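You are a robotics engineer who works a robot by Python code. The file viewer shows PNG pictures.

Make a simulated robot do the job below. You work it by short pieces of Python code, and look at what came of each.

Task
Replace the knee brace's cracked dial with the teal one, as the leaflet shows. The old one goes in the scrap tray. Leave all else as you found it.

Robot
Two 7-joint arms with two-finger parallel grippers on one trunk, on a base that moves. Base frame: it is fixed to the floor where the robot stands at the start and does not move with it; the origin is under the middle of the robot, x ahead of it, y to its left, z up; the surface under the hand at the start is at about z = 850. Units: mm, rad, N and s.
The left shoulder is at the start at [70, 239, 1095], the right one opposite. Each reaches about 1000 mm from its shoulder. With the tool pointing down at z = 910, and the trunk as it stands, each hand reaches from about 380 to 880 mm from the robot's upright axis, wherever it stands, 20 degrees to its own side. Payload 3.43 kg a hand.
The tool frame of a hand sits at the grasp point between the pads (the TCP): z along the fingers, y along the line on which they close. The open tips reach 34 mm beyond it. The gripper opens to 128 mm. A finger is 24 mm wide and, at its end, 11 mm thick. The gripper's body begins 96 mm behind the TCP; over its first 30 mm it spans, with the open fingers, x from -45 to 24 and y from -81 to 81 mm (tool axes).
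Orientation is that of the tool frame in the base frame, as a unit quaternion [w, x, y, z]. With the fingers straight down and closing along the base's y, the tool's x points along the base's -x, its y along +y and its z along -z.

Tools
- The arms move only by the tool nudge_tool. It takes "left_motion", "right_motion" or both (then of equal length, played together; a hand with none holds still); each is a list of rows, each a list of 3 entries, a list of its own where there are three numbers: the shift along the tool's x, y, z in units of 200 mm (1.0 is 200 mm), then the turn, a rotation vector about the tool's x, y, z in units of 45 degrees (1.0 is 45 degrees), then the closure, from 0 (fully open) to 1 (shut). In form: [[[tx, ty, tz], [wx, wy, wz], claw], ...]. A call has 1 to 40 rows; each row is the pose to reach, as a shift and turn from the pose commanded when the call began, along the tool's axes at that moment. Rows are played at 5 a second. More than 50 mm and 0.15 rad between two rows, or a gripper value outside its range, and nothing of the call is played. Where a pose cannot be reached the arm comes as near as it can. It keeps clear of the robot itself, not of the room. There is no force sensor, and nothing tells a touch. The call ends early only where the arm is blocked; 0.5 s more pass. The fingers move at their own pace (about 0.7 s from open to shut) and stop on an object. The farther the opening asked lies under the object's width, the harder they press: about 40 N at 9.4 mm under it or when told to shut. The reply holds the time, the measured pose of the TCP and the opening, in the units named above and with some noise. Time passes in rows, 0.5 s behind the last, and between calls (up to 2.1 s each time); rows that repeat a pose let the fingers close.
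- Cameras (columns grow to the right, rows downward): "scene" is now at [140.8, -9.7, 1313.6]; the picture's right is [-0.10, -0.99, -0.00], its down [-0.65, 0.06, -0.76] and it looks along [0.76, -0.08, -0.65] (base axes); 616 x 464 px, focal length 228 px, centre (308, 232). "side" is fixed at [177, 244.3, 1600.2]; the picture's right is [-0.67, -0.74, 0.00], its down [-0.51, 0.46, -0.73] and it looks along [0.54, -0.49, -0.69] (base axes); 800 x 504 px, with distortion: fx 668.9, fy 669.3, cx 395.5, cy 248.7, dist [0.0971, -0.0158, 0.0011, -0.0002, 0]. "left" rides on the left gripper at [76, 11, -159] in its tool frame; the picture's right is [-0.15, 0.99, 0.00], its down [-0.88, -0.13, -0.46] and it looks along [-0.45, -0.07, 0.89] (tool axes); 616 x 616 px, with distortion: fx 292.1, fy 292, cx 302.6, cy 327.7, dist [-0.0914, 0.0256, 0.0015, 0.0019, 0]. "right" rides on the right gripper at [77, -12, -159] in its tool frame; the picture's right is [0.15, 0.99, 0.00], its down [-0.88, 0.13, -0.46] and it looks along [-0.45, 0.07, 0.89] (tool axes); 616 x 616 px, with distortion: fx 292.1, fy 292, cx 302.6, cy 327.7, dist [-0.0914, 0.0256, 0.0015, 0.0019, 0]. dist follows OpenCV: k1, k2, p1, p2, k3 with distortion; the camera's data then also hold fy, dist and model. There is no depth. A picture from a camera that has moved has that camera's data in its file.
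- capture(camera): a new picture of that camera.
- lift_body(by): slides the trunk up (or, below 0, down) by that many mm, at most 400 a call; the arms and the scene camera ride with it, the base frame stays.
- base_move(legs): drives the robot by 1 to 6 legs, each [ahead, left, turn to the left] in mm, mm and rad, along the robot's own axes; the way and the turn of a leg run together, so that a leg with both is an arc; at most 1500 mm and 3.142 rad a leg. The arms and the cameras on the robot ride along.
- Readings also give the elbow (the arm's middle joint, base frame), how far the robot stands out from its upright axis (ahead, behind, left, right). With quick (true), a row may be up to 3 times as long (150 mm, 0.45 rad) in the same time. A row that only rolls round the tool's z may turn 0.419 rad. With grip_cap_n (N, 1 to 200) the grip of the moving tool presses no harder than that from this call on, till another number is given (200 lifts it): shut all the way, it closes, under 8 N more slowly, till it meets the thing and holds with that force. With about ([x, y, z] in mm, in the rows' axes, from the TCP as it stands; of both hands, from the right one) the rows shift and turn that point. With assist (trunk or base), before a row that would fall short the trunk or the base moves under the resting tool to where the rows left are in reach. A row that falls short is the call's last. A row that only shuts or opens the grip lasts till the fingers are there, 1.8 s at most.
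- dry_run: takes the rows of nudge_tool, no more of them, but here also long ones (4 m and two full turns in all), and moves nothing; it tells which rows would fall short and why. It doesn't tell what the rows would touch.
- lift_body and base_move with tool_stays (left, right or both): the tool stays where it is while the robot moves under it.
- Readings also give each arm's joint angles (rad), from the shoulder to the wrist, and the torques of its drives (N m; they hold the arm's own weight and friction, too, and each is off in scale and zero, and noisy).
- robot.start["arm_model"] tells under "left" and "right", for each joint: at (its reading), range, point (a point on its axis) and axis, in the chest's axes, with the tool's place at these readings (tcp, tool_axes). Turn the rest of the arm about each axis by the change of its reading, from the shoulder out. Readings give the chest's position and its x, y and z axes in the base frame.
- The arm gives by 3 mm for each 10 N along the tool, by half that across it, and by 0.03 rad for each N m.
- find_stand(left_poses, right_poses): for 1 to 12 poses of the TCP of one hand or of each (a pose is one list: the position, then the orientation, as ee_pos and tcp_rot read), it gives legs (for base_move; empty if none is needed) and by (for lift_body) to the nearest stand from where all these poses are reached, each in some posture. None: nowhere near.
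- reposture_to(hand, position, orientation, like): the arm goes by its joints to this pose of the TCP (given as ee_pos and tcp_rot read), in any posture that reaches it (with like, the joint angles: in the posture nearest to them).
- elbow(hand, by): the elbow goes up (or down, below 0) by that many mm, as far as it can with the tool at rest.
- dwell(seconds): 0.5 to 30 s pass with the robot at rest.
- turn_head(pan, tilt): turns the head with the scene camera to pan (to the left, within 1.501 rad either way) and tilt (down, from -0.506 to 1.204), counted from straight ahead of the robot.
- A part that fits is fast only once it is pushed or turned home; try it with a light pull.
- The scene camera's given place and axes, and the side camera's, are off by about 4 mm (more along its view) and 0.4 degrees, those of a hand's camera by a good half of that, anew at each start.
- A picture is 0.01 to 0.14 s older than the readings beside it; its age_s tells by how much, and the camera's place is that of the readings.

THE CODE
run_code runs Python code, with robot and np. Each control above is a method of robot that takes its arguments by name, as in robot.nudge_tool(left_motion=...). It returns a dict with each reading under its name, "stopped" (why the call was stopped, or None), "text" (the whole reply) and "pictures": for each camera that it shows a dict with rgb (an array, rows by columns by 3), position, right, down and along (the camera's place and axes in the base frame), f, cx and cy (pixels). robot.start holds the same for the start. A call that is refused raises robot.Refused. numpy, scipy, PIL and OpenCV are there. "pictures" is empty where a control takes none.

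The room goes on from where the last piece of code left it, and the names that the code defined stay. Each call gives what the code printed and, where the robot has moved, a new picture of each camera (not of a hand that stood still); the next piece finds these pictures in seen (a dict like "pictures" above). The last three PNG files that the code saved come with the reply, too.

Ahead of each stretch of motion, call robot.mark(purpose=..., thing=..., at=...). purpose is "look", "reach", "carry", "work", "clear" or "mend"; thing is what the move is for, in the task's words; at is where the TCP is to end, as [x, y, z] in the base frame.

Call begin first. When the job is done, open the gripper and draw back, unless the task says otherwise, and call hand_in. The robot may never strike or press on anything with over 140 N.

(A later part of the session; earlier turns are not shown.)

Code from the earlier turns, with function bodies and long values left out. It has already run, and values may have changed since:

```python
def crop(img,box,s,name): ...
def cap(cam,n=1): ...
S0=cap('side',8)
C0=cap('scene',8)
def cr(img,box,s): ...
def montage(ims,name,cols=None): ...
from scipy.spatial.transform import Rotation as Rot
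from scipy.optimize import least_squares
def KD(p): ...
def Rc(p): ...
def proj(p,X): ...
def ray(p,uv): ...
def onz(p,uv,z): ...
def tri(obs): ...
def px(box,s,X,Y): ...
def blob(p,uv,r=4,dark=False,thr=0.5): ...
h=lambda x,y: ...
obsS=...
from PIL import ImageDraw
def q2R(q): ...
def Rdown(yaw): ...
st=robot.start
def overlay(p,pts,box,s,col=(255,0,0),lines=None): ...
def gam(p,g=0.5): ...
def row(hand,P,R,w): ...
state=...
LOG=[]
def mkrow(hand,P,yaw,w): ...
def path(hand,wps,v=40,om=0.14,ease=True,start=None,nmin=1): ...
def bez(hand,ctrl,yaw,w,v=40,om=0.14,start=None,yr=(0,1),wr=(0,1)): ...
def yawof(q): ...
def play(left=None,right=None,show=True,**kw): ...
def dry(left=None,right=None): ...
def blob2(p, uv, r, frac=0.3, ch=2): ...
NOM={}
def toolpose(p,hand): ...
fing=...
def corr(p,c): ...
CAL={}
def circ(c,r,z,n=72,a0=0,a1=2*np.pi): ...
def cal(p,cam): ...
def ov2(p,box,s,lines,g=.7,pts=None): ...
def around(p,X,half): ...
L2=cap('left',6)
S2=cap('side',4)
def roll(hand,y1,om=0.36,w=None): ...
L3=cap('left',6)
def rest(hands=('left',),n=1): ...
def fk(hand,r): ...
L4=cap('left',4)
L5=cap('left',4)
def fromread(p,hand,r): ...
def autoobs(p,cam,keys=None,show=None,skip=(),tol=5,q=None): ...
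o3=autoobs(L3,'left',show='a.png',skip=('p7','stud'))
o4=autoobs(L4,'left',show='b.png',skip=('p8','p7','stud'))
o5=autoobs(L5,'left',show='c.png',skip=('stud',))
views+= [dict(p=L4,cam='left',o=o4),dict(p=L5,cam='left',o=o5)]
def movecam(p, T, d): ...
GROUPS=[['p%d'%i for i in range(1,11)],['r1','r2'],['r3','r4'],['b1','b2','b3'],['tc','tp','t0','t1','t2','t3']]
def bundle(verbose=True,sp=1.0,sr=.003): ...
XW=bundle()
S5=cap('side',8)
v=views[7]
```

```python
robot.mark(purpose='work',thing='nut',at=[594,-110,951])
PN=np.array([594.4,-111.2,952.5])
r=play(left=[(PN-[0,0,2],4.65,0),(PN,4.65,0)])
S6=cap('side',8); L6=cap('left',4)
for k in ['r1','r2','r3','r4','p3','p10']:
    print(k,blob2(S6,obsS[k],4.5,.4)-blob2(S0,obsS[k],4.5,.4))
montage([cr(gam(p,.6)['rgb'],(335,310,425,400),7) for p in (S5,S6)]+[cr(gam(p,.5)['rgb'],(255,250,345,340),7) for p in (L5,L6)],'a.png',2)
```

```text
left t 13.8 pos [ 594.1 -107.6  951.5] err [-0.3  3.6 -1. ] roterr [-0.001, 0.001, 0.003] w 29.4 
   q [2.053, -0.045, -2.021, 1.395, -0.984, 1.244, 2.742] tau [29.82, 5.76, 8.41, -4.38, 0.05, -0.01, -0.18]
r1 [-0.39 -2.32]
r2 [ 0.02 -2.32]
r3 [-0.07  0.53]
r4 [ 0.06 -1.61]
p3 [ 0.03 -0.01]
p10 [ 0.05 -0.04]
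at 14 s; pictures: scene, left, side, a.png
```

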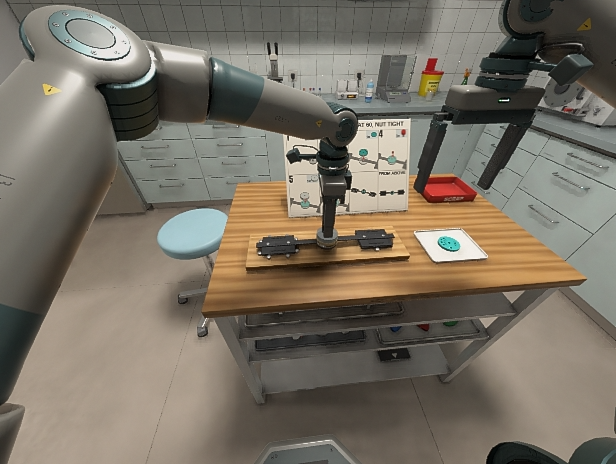

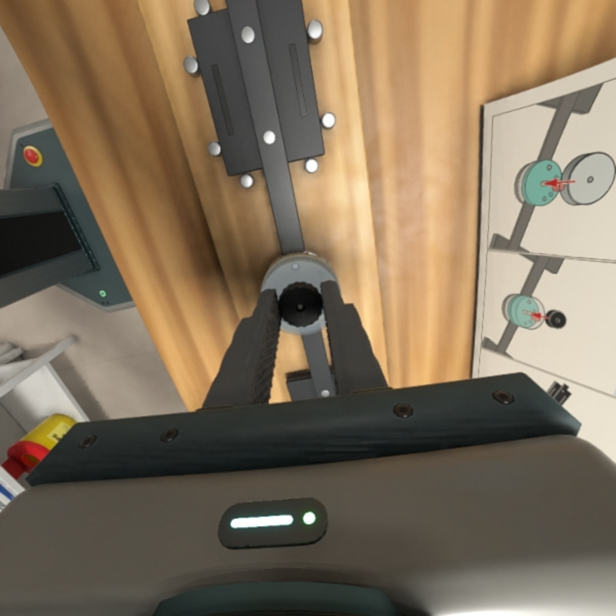

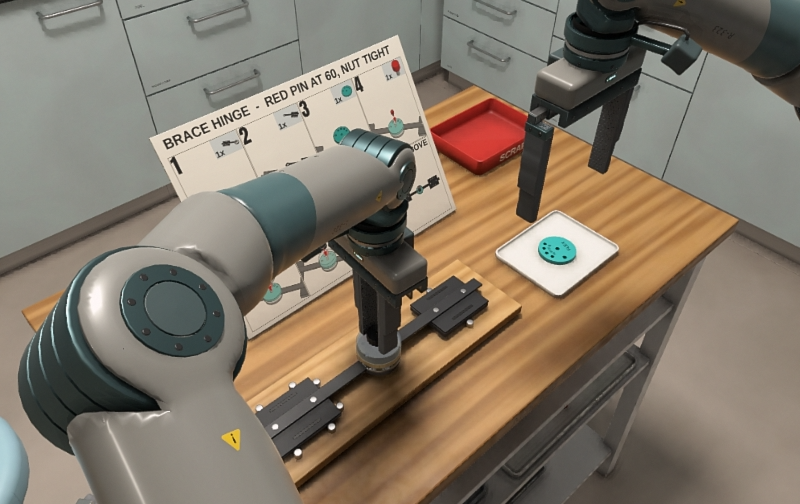

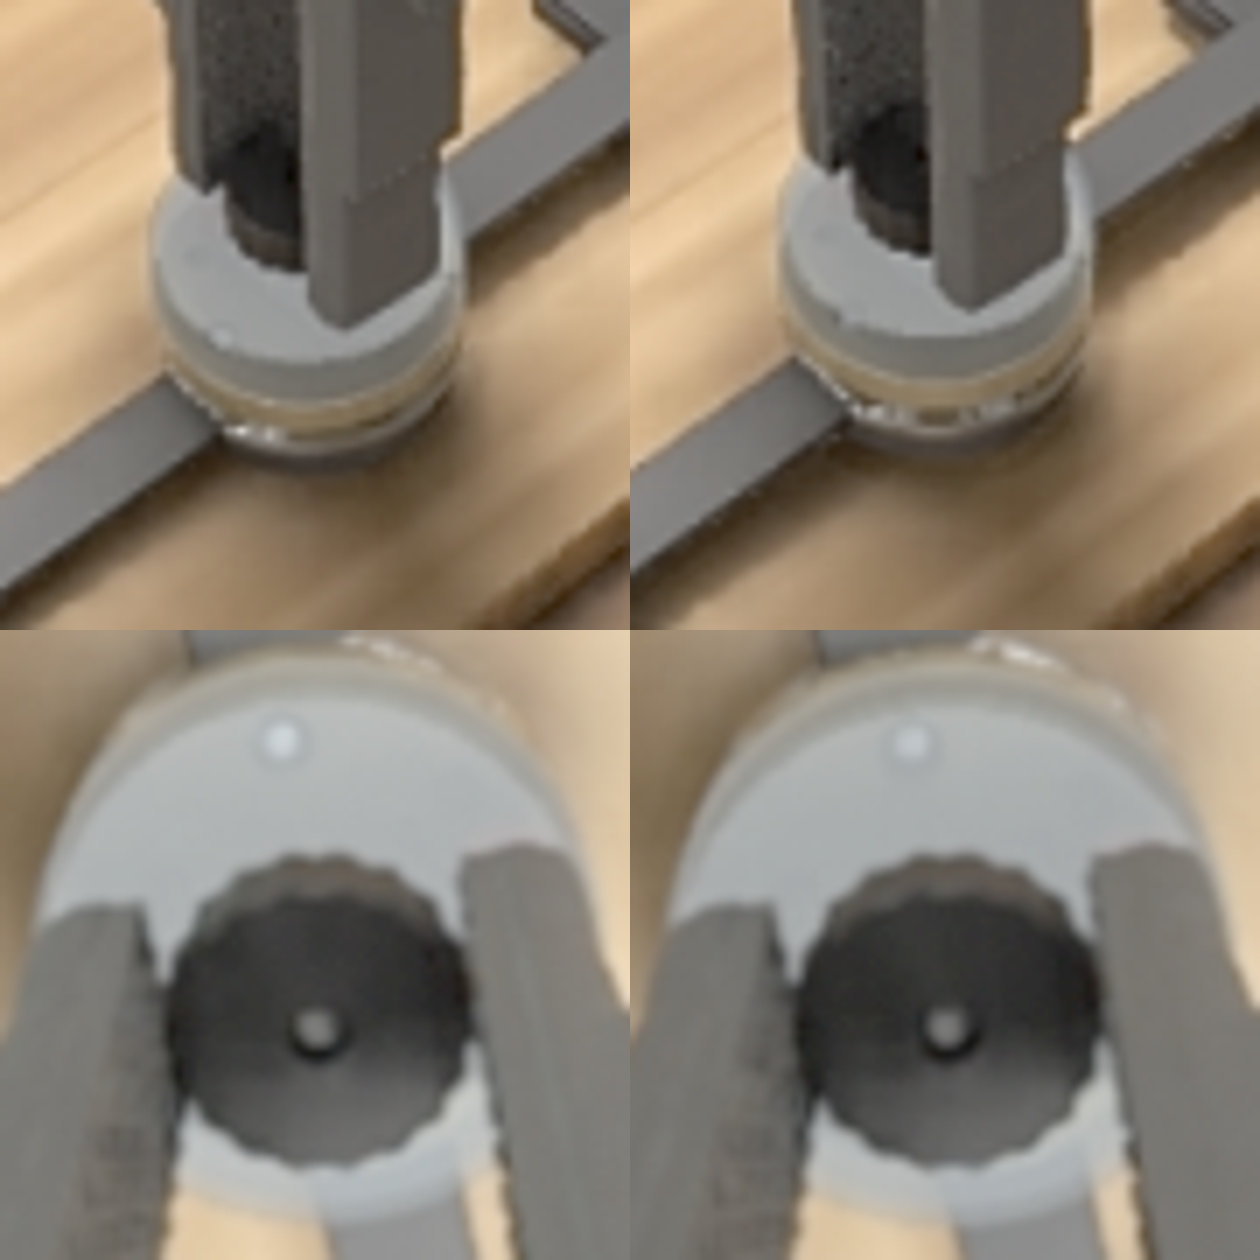

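```python
robot.mark(purpose='work',thing='nut',at=[594.5,-110,946])
PN=np.array([594.2,-111.6,945.8])
r=play(left=[(PN+[0,0,3],4.65,0),(PN,4.65,0),(PN,4.65,40),(PN,4.65,40)])
r=play(left=roll('left',-1.1,0.41))
L7=cap('left',4); L7['rd']=dict(r); S7=cap('side',8)
for k in ['r1','r2','r3','r4','p3','p10']:
    print(k,blob2(S7,obsS[k],4.5,.4)-blob2(S0,obsS[k],4.5,.4))
montage([cr(gam(p,.6)['rgb'],(335,310,425,400),7) for p in (S2,S7)]+[cr(gam(p,.5)['rgb'],(255,250,345,340),7) for p in (L2,L7)],'a.png',2)
```

```text
left t 14.8 pos [ 592.2 -108.8  945.3] err [-2.   2.8 -0.5] roterr [-0.001, -0.001, 0.002] w 40.1 
   q [2.047, -0.045, -2.026, 1.405, -0.991, 1.234, 2.749] tau [26.41, 4.07, 7.02, -3.83, -0.08, 0.15, -0.1]
left t 18.7 pos [ 592.3 -108.2  946. ] err [-1.9  3.4  0.2] roterr [0.001, 0.006, -0.003] w 40.1 
   q [1.716, 0.023, -1.536, 1.398, -1.435, 1.634, -2.862] tau [28.13, 0.82, 9.48, -0.78, -0.05, 0.2, -0.21]
r1 [ 0.04 -0.25]
r2 [0.37 0.22]
r3 [0.38 0.39]
r4 [0.14 0.09]
p3 [ 0.01 -0.  ]
p10 [-0.   -0.01]
at 19 s; pictures: scene, left, side, a.png
```

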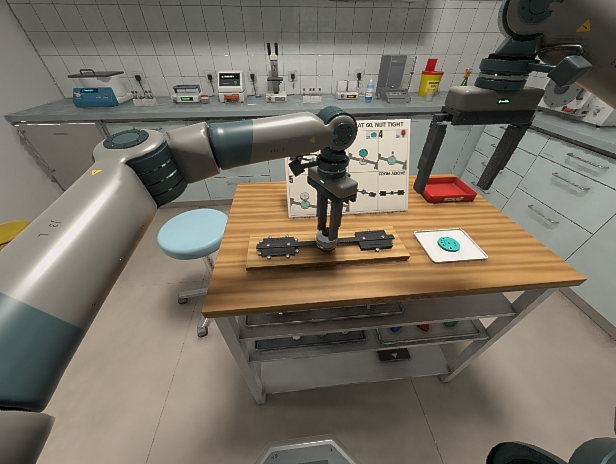

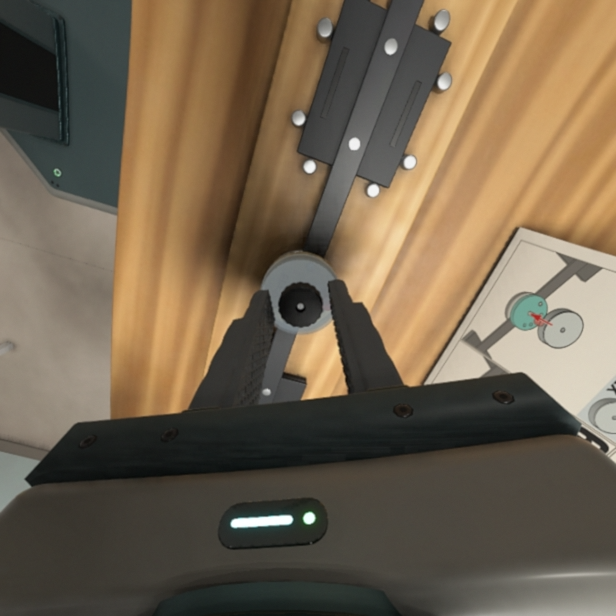

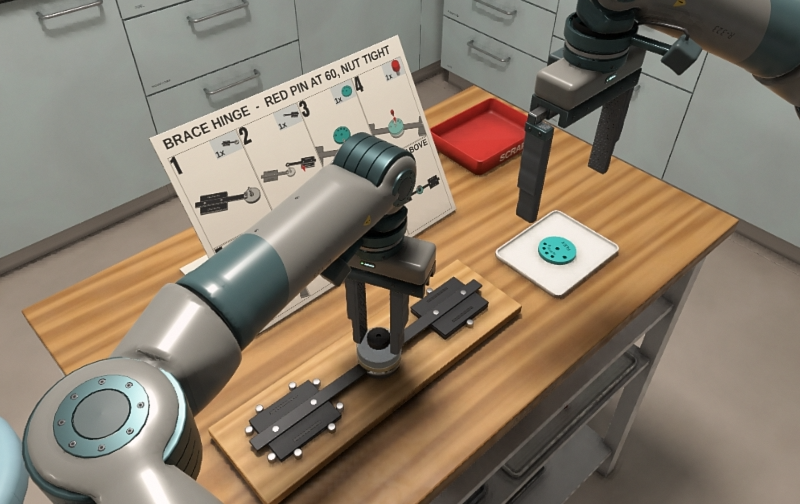

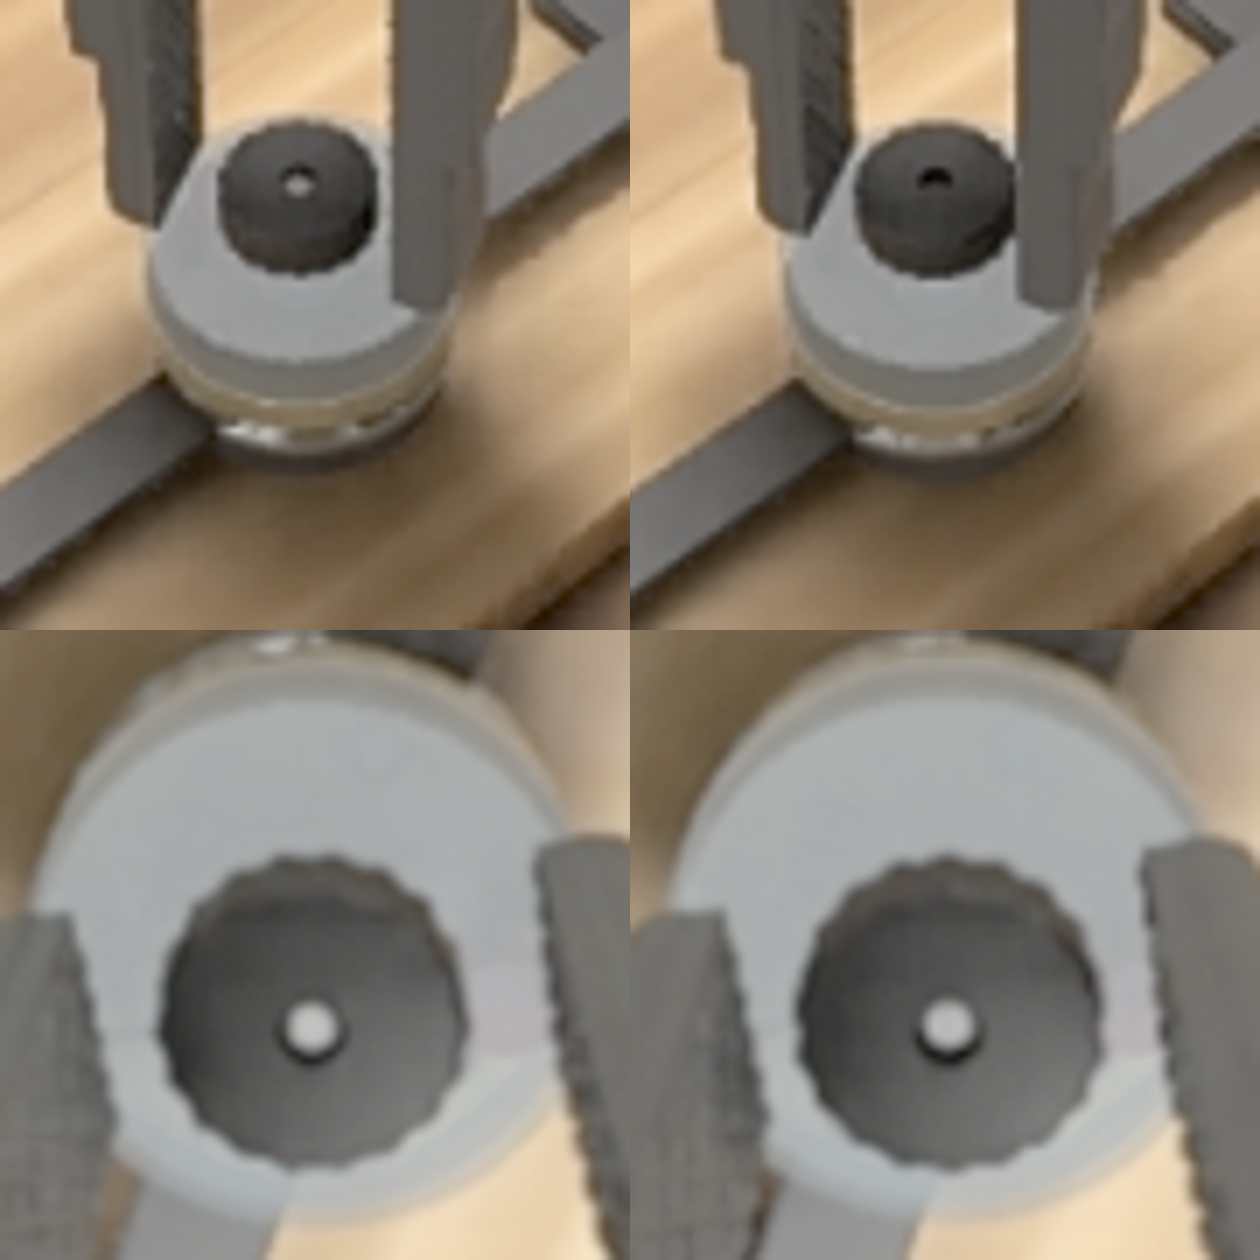

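```python
def stroke(PN,y0=-1.1,y1=4.65,lift=3.5):
    tr=[(PN,y0,28),(PN,y0,0),(PN,y0,0)]
    tr+=path('left',[(PN,y1,0)],om=.41,start=(PN,y0,0))
    tr+=[(PN+[0,0,lift/2],y1,0),(PN+[0,0,lift],y1,0)]
    return play(left=tr)
def look_nut():
    global Sx,Lx
    Sx=cap('side',6); Lx=cap('left',4)
    print({k:np.round(blob2(Sx,obsS[k],4.5,.4)-blob2(S0,obsS[k],4.5,.4),1).tolist() for k in ['r1','r2','r4']})
    montage([cr(gam(p,.6)['rgb'],(335,310,425,400),7) for p in (S5,Sx)]+[cr(gam(p,.5)['rgb'],(255,250,345,340),7) for p in (L5,Lx)],'a.png',2)
robot.mark(purpose='work',thing='nut',at=[594.5,-110,950])
r=stroke(np.array([595.0,-111.8,946.6]),lift=4.5); look_nut()
```

```text
left t 23.3 pos [ 593.8 -109.3  948.8] err [-1.2  2.5 -2.3] roterr [0.001, 0.001, 0.003] w 29.4 
   q [2.046, -0.047, -2.014, 1.393, -0.993, 1.251, 2.745] tau [30.18, 2.9, 9.67, -4.21, 0.32, -0.48, -0.03]
{'r1': [0.2, -0.9], 'r2': [0.4, -0.8], 'r4': [0.2, -0.2]}
at 23 s; pictures: scene, left, side, a.png
```

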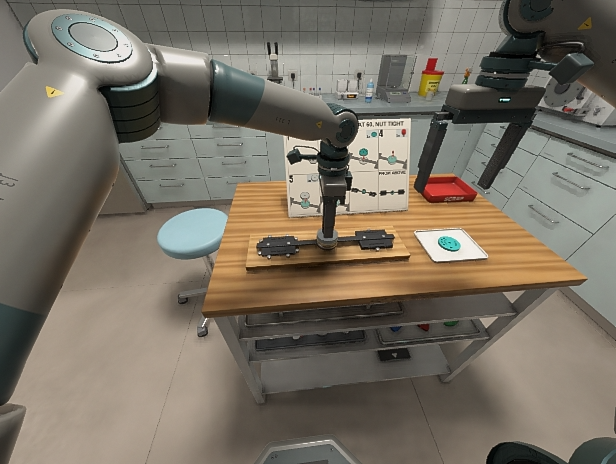

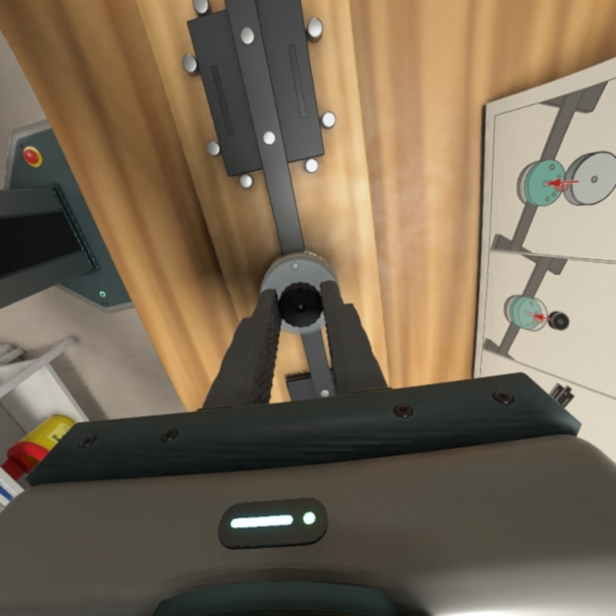

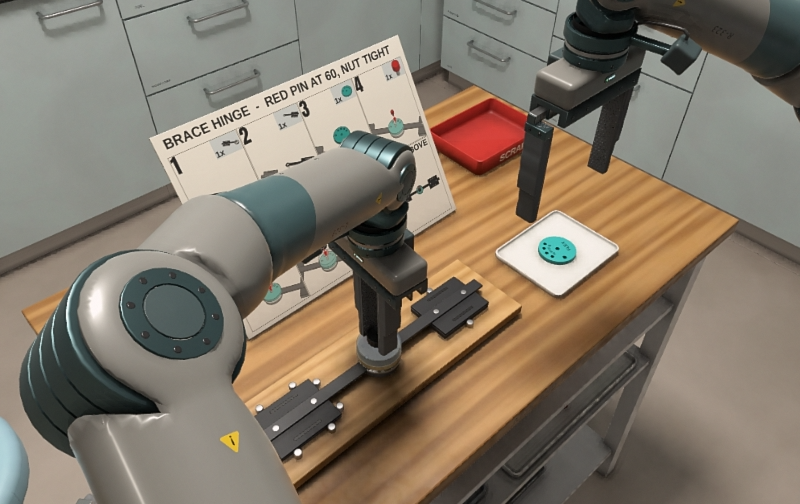

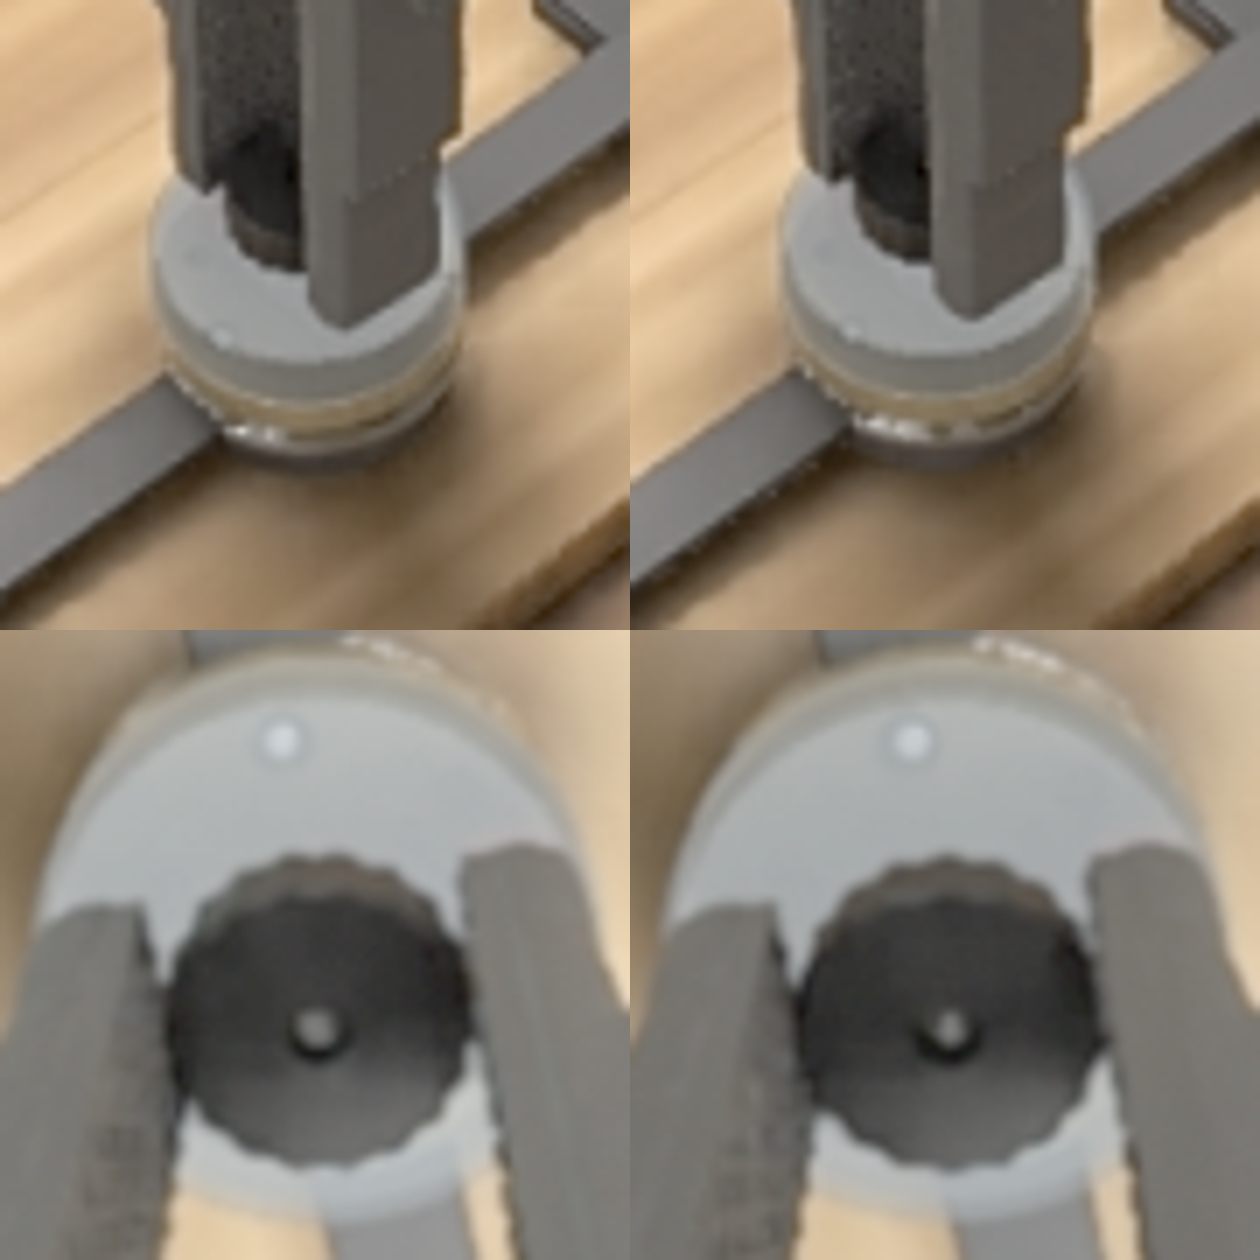

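```python
def rewind(PN,y=-1.1,w=40):
    y1=state['left']['yaw']
    tr=[(PN,y1,0),(PN,y1,w),(PN,y1,w)]+path('left',[(PN,y,w)],om=.41,start=(PN,y1,w))
    return play(left=tr)
PN=np.array([595.0,-111.8,947.0])
robot.mark(purpose='work',thing='nut',at=[594.5,-110,951])
r=rewind(PN); La=cap('left',3); Sa=cap('side',4)
r=stroke(PN+[0,0,.4],lift=5); look_nut()
montage([cr(gam(p,.6)['rgb'],(335,310,425,400),7) for p in (S7,Sa)]+[cr(gam(p,.5)['rgb'],(255,250,345,340),7) for p in (L7,La)],'b.png',2)
```

```text
left t 27.9 pos [ 595.5 -108.9  946.3] err [ 0.5  2.9 -0.7] roterr [-0.001, -0.002, 0.002] w 40.5 
   q [1.723, 0.024, -1.534, 1.4, -1.433, 1.63, -2.859] tau [27.51, 0.73, 9.7, -1.3, 0.01, 0.14, -0.05]
left t 33.0 pos [ 592.6 -110.1  951.2] err [-2.4  1.7 -1.2] roterr [-0.003, 0.0, -0.001] w 27.5 
   q [2.04, -0.038, -2.0, 1.396, -1.007, 1.258, 2.747] tau [28.7, 4.37, 8.56, -3.54, -0.13, 0.27, -0.09]
{'r1': [-0.1, -1.3], 'r2': [0.1, -1.3], 'r4': [0.2, -0.2]}
at 33 s; pictures: scene, side, a.png, b.png
```

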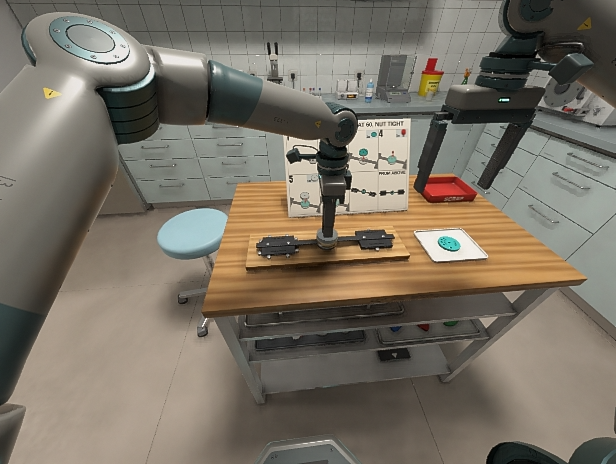

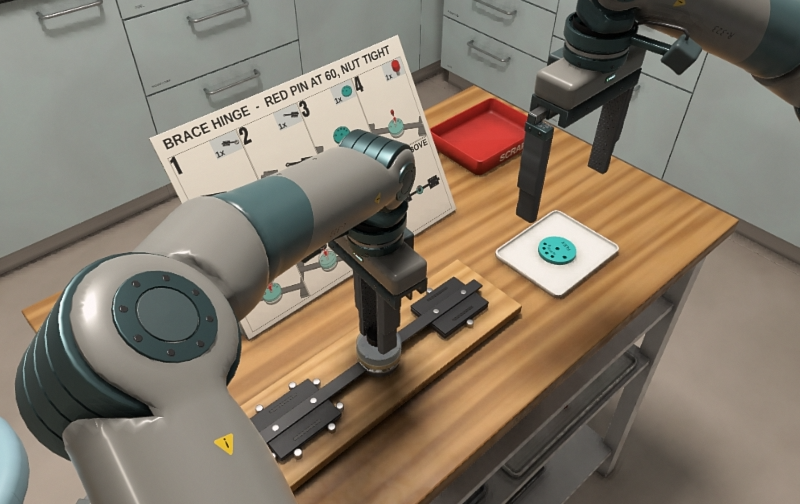

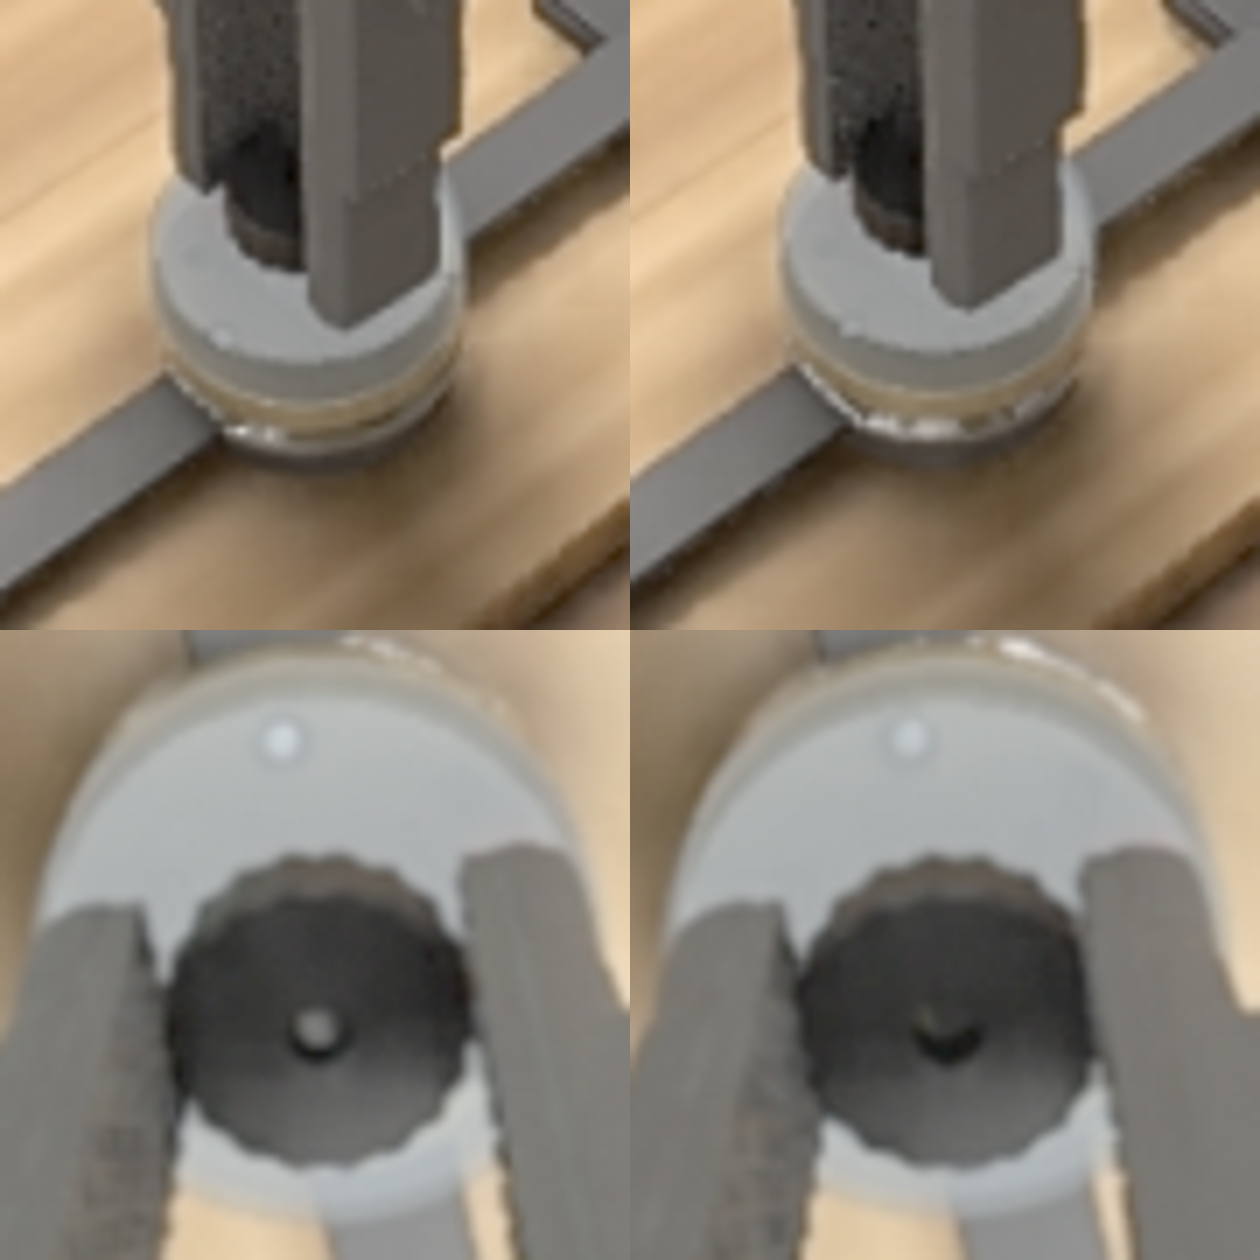

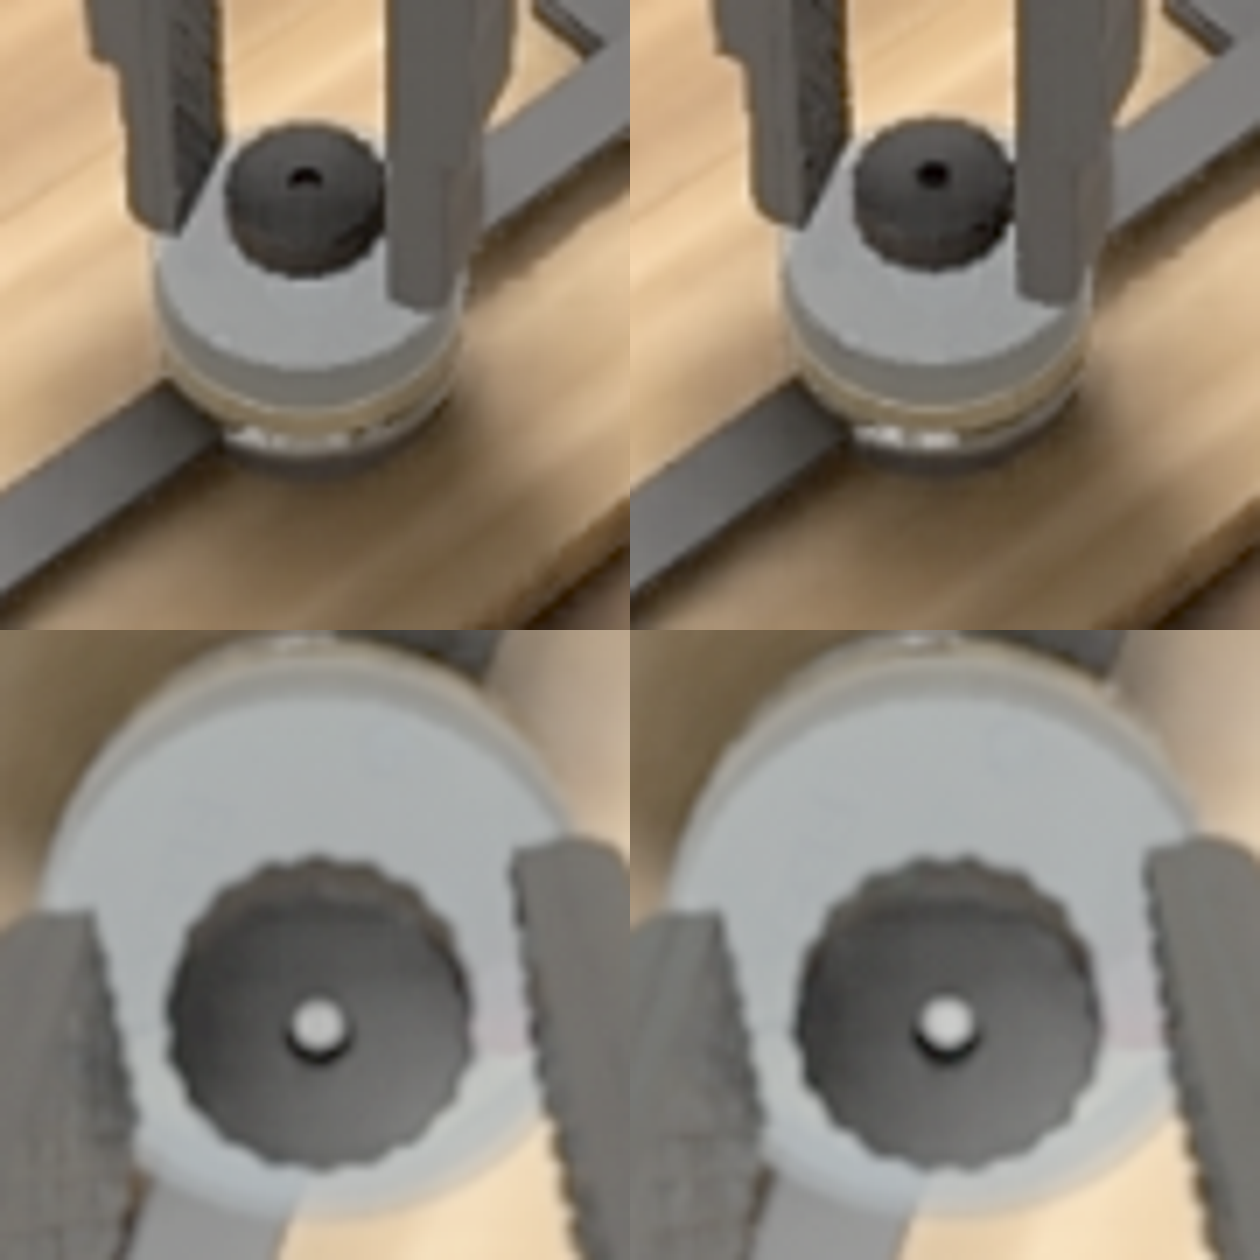

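```python
PN=np.array([595.2,-111.8,947.8])
robot.mark(purpose='work',thing='nut',at=[594.5,-110,952])
r=rewind(PN); Lb=cap('left',3); Sb=cap('side',4)
r=stroke(PN+[0,0,.4],lift=5); look_nut()
montage([cr(gam(p,.6)['rgb'],(335,310,425,400),7) for p in (Sa,Sb)]+[cr(gam(p,.5)['rgb'],(255,250,345,340),7) for p in (La,Lb)],'b.png',2)
```

```text
left t 37.7 pos [ 595.5 -109.9  947.1] err [ 0.3  1.9 -0.7] roterr [0.0, 0.004, 0.002] w 39.6 
   q [1.719, 0.019, -1.529, 1.386, -1.433, 1.639, -2.864] tau [28.05, 0.87, 9.72, -0.3, -0.18, 0.17, -0.18]
left t 42.5 pos [ 594.4 -109.   951.7] err [-0.8  2.8 -1.5] roterr [-0.001, 0.004, -0.001] w 29.3 
   q [2.037, -0.04, -1.997, 1.388, -1.005, 1.264, 2.744] tau [29.15, 3.79, 9.28, -3.95, -0.09, 0.12, 0.01]
{'r1': [0.3, -0.3], 'r2': [0.3, -0.7], 'r4': [0.3, -0.4]}
at 43 s; pictures: scene, side, a.png, b.png
```

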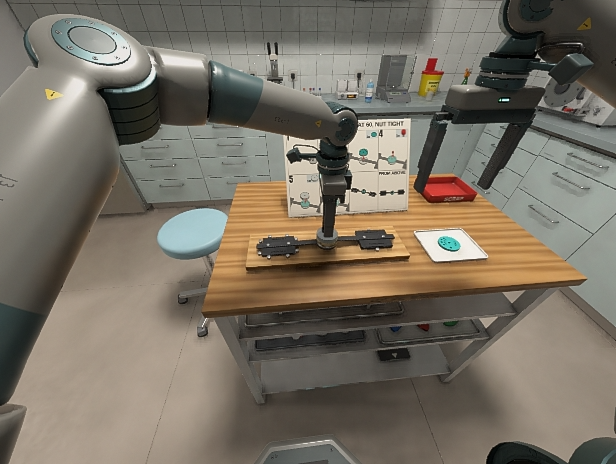

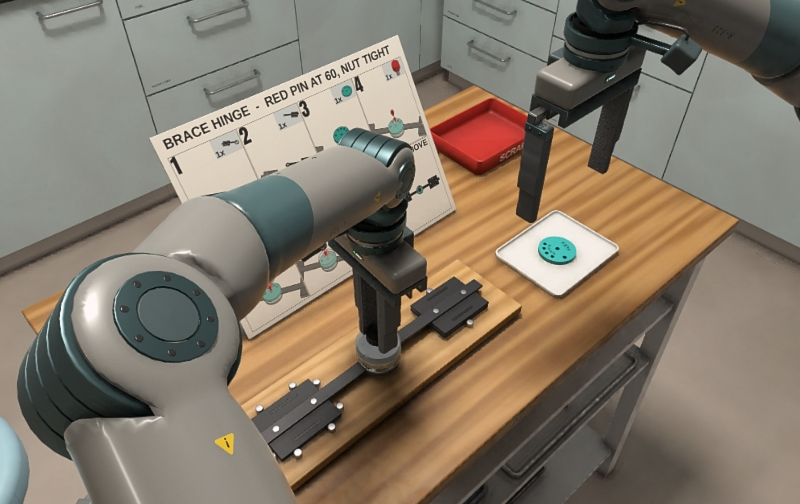

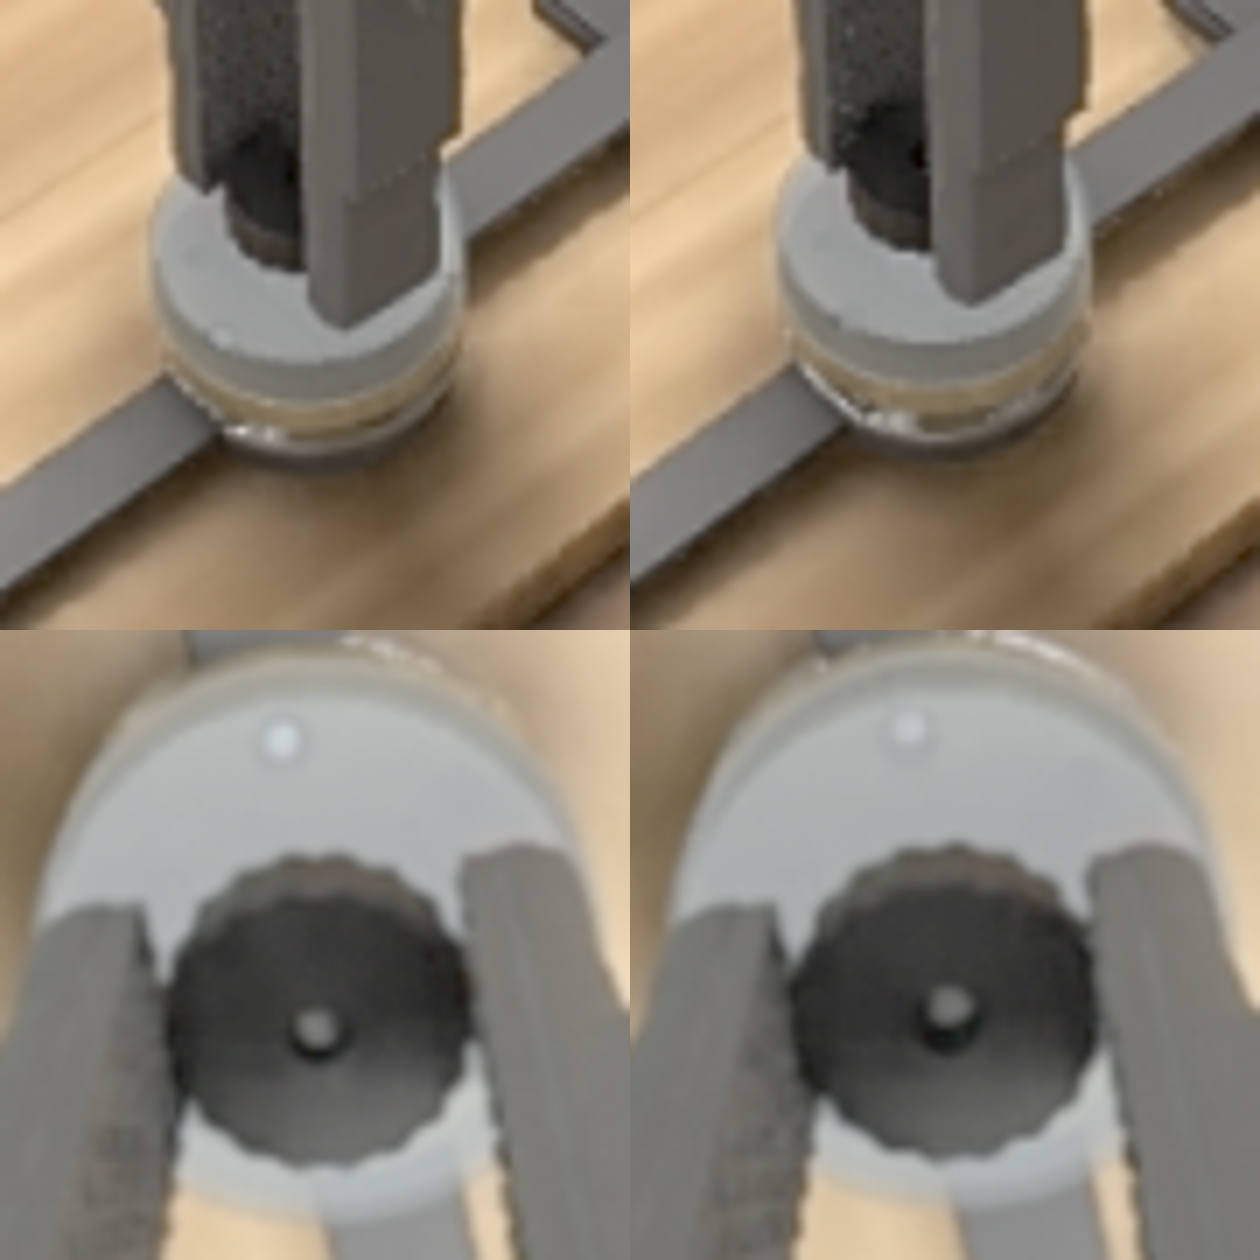

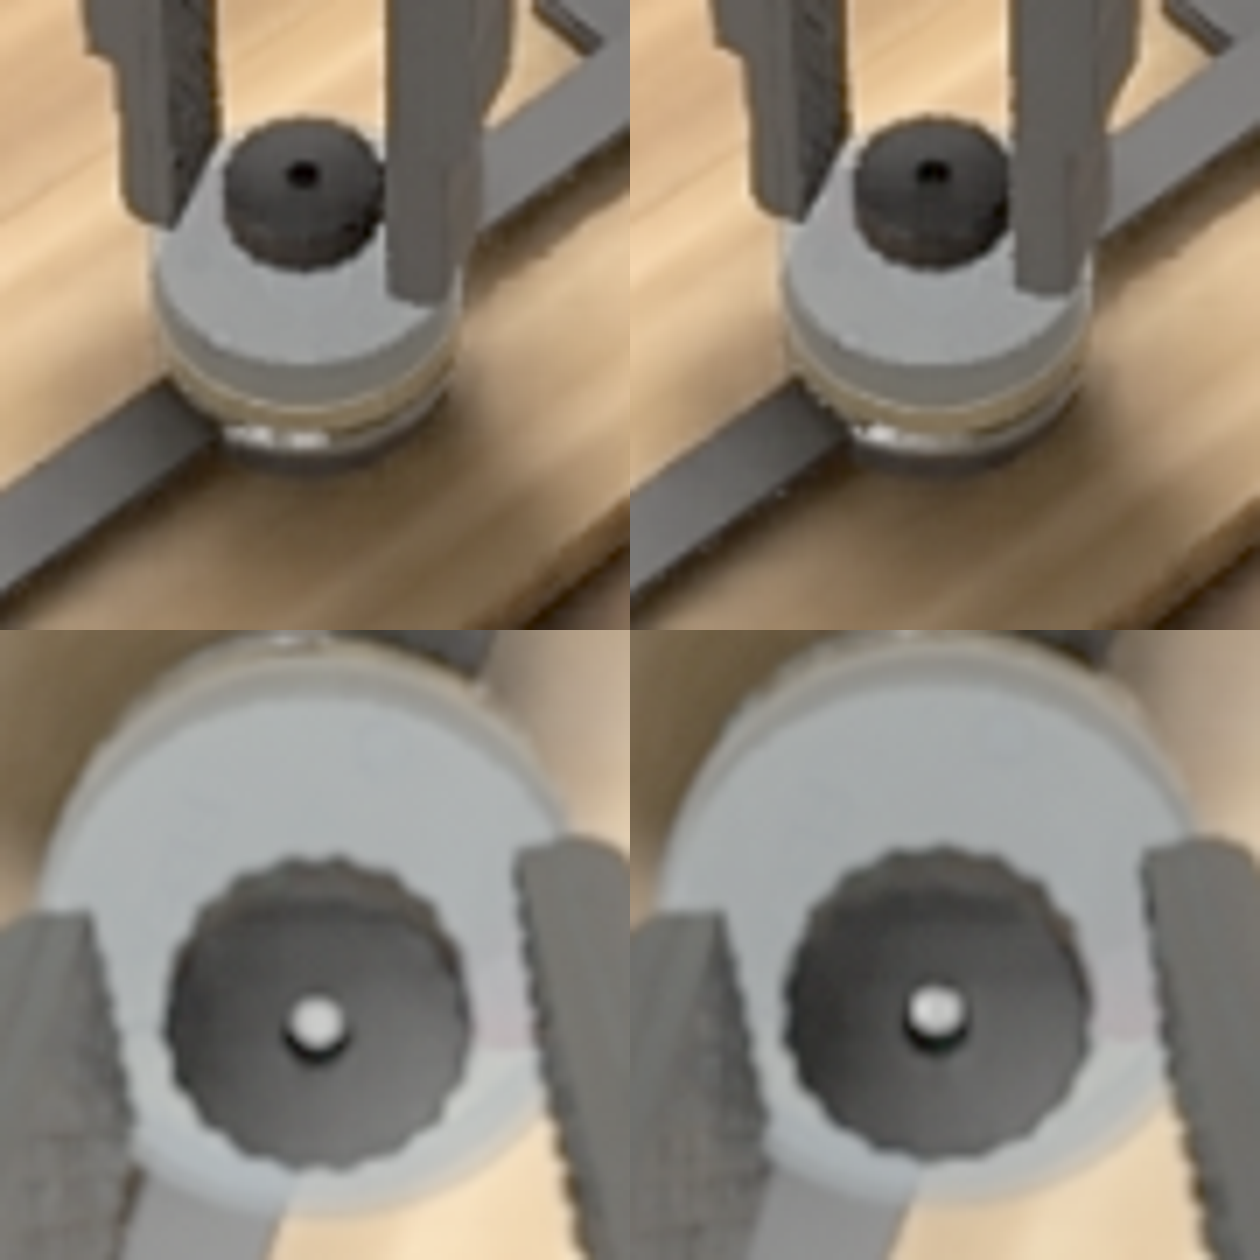

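```python
Sx=cap('side',12); Cx=cap('scene',12)
montage([cr(gam(p,.6)['rgb'],(348,322,412,386),11) for p in (S5,S6,Sb,Sx)],'a.png',2)
montage([cr(gam(p,.6)['rgb'],(240,260,500,470),5) for p in (Sx,)],'b.png',1)
montage([cr(gam(p,.6)['rgb'],(250,215,405,265),9) for p in (C0,Cx)],'c.png',1)
```

```text
at 43 s; pictures: a.png, b.png, c.png
```

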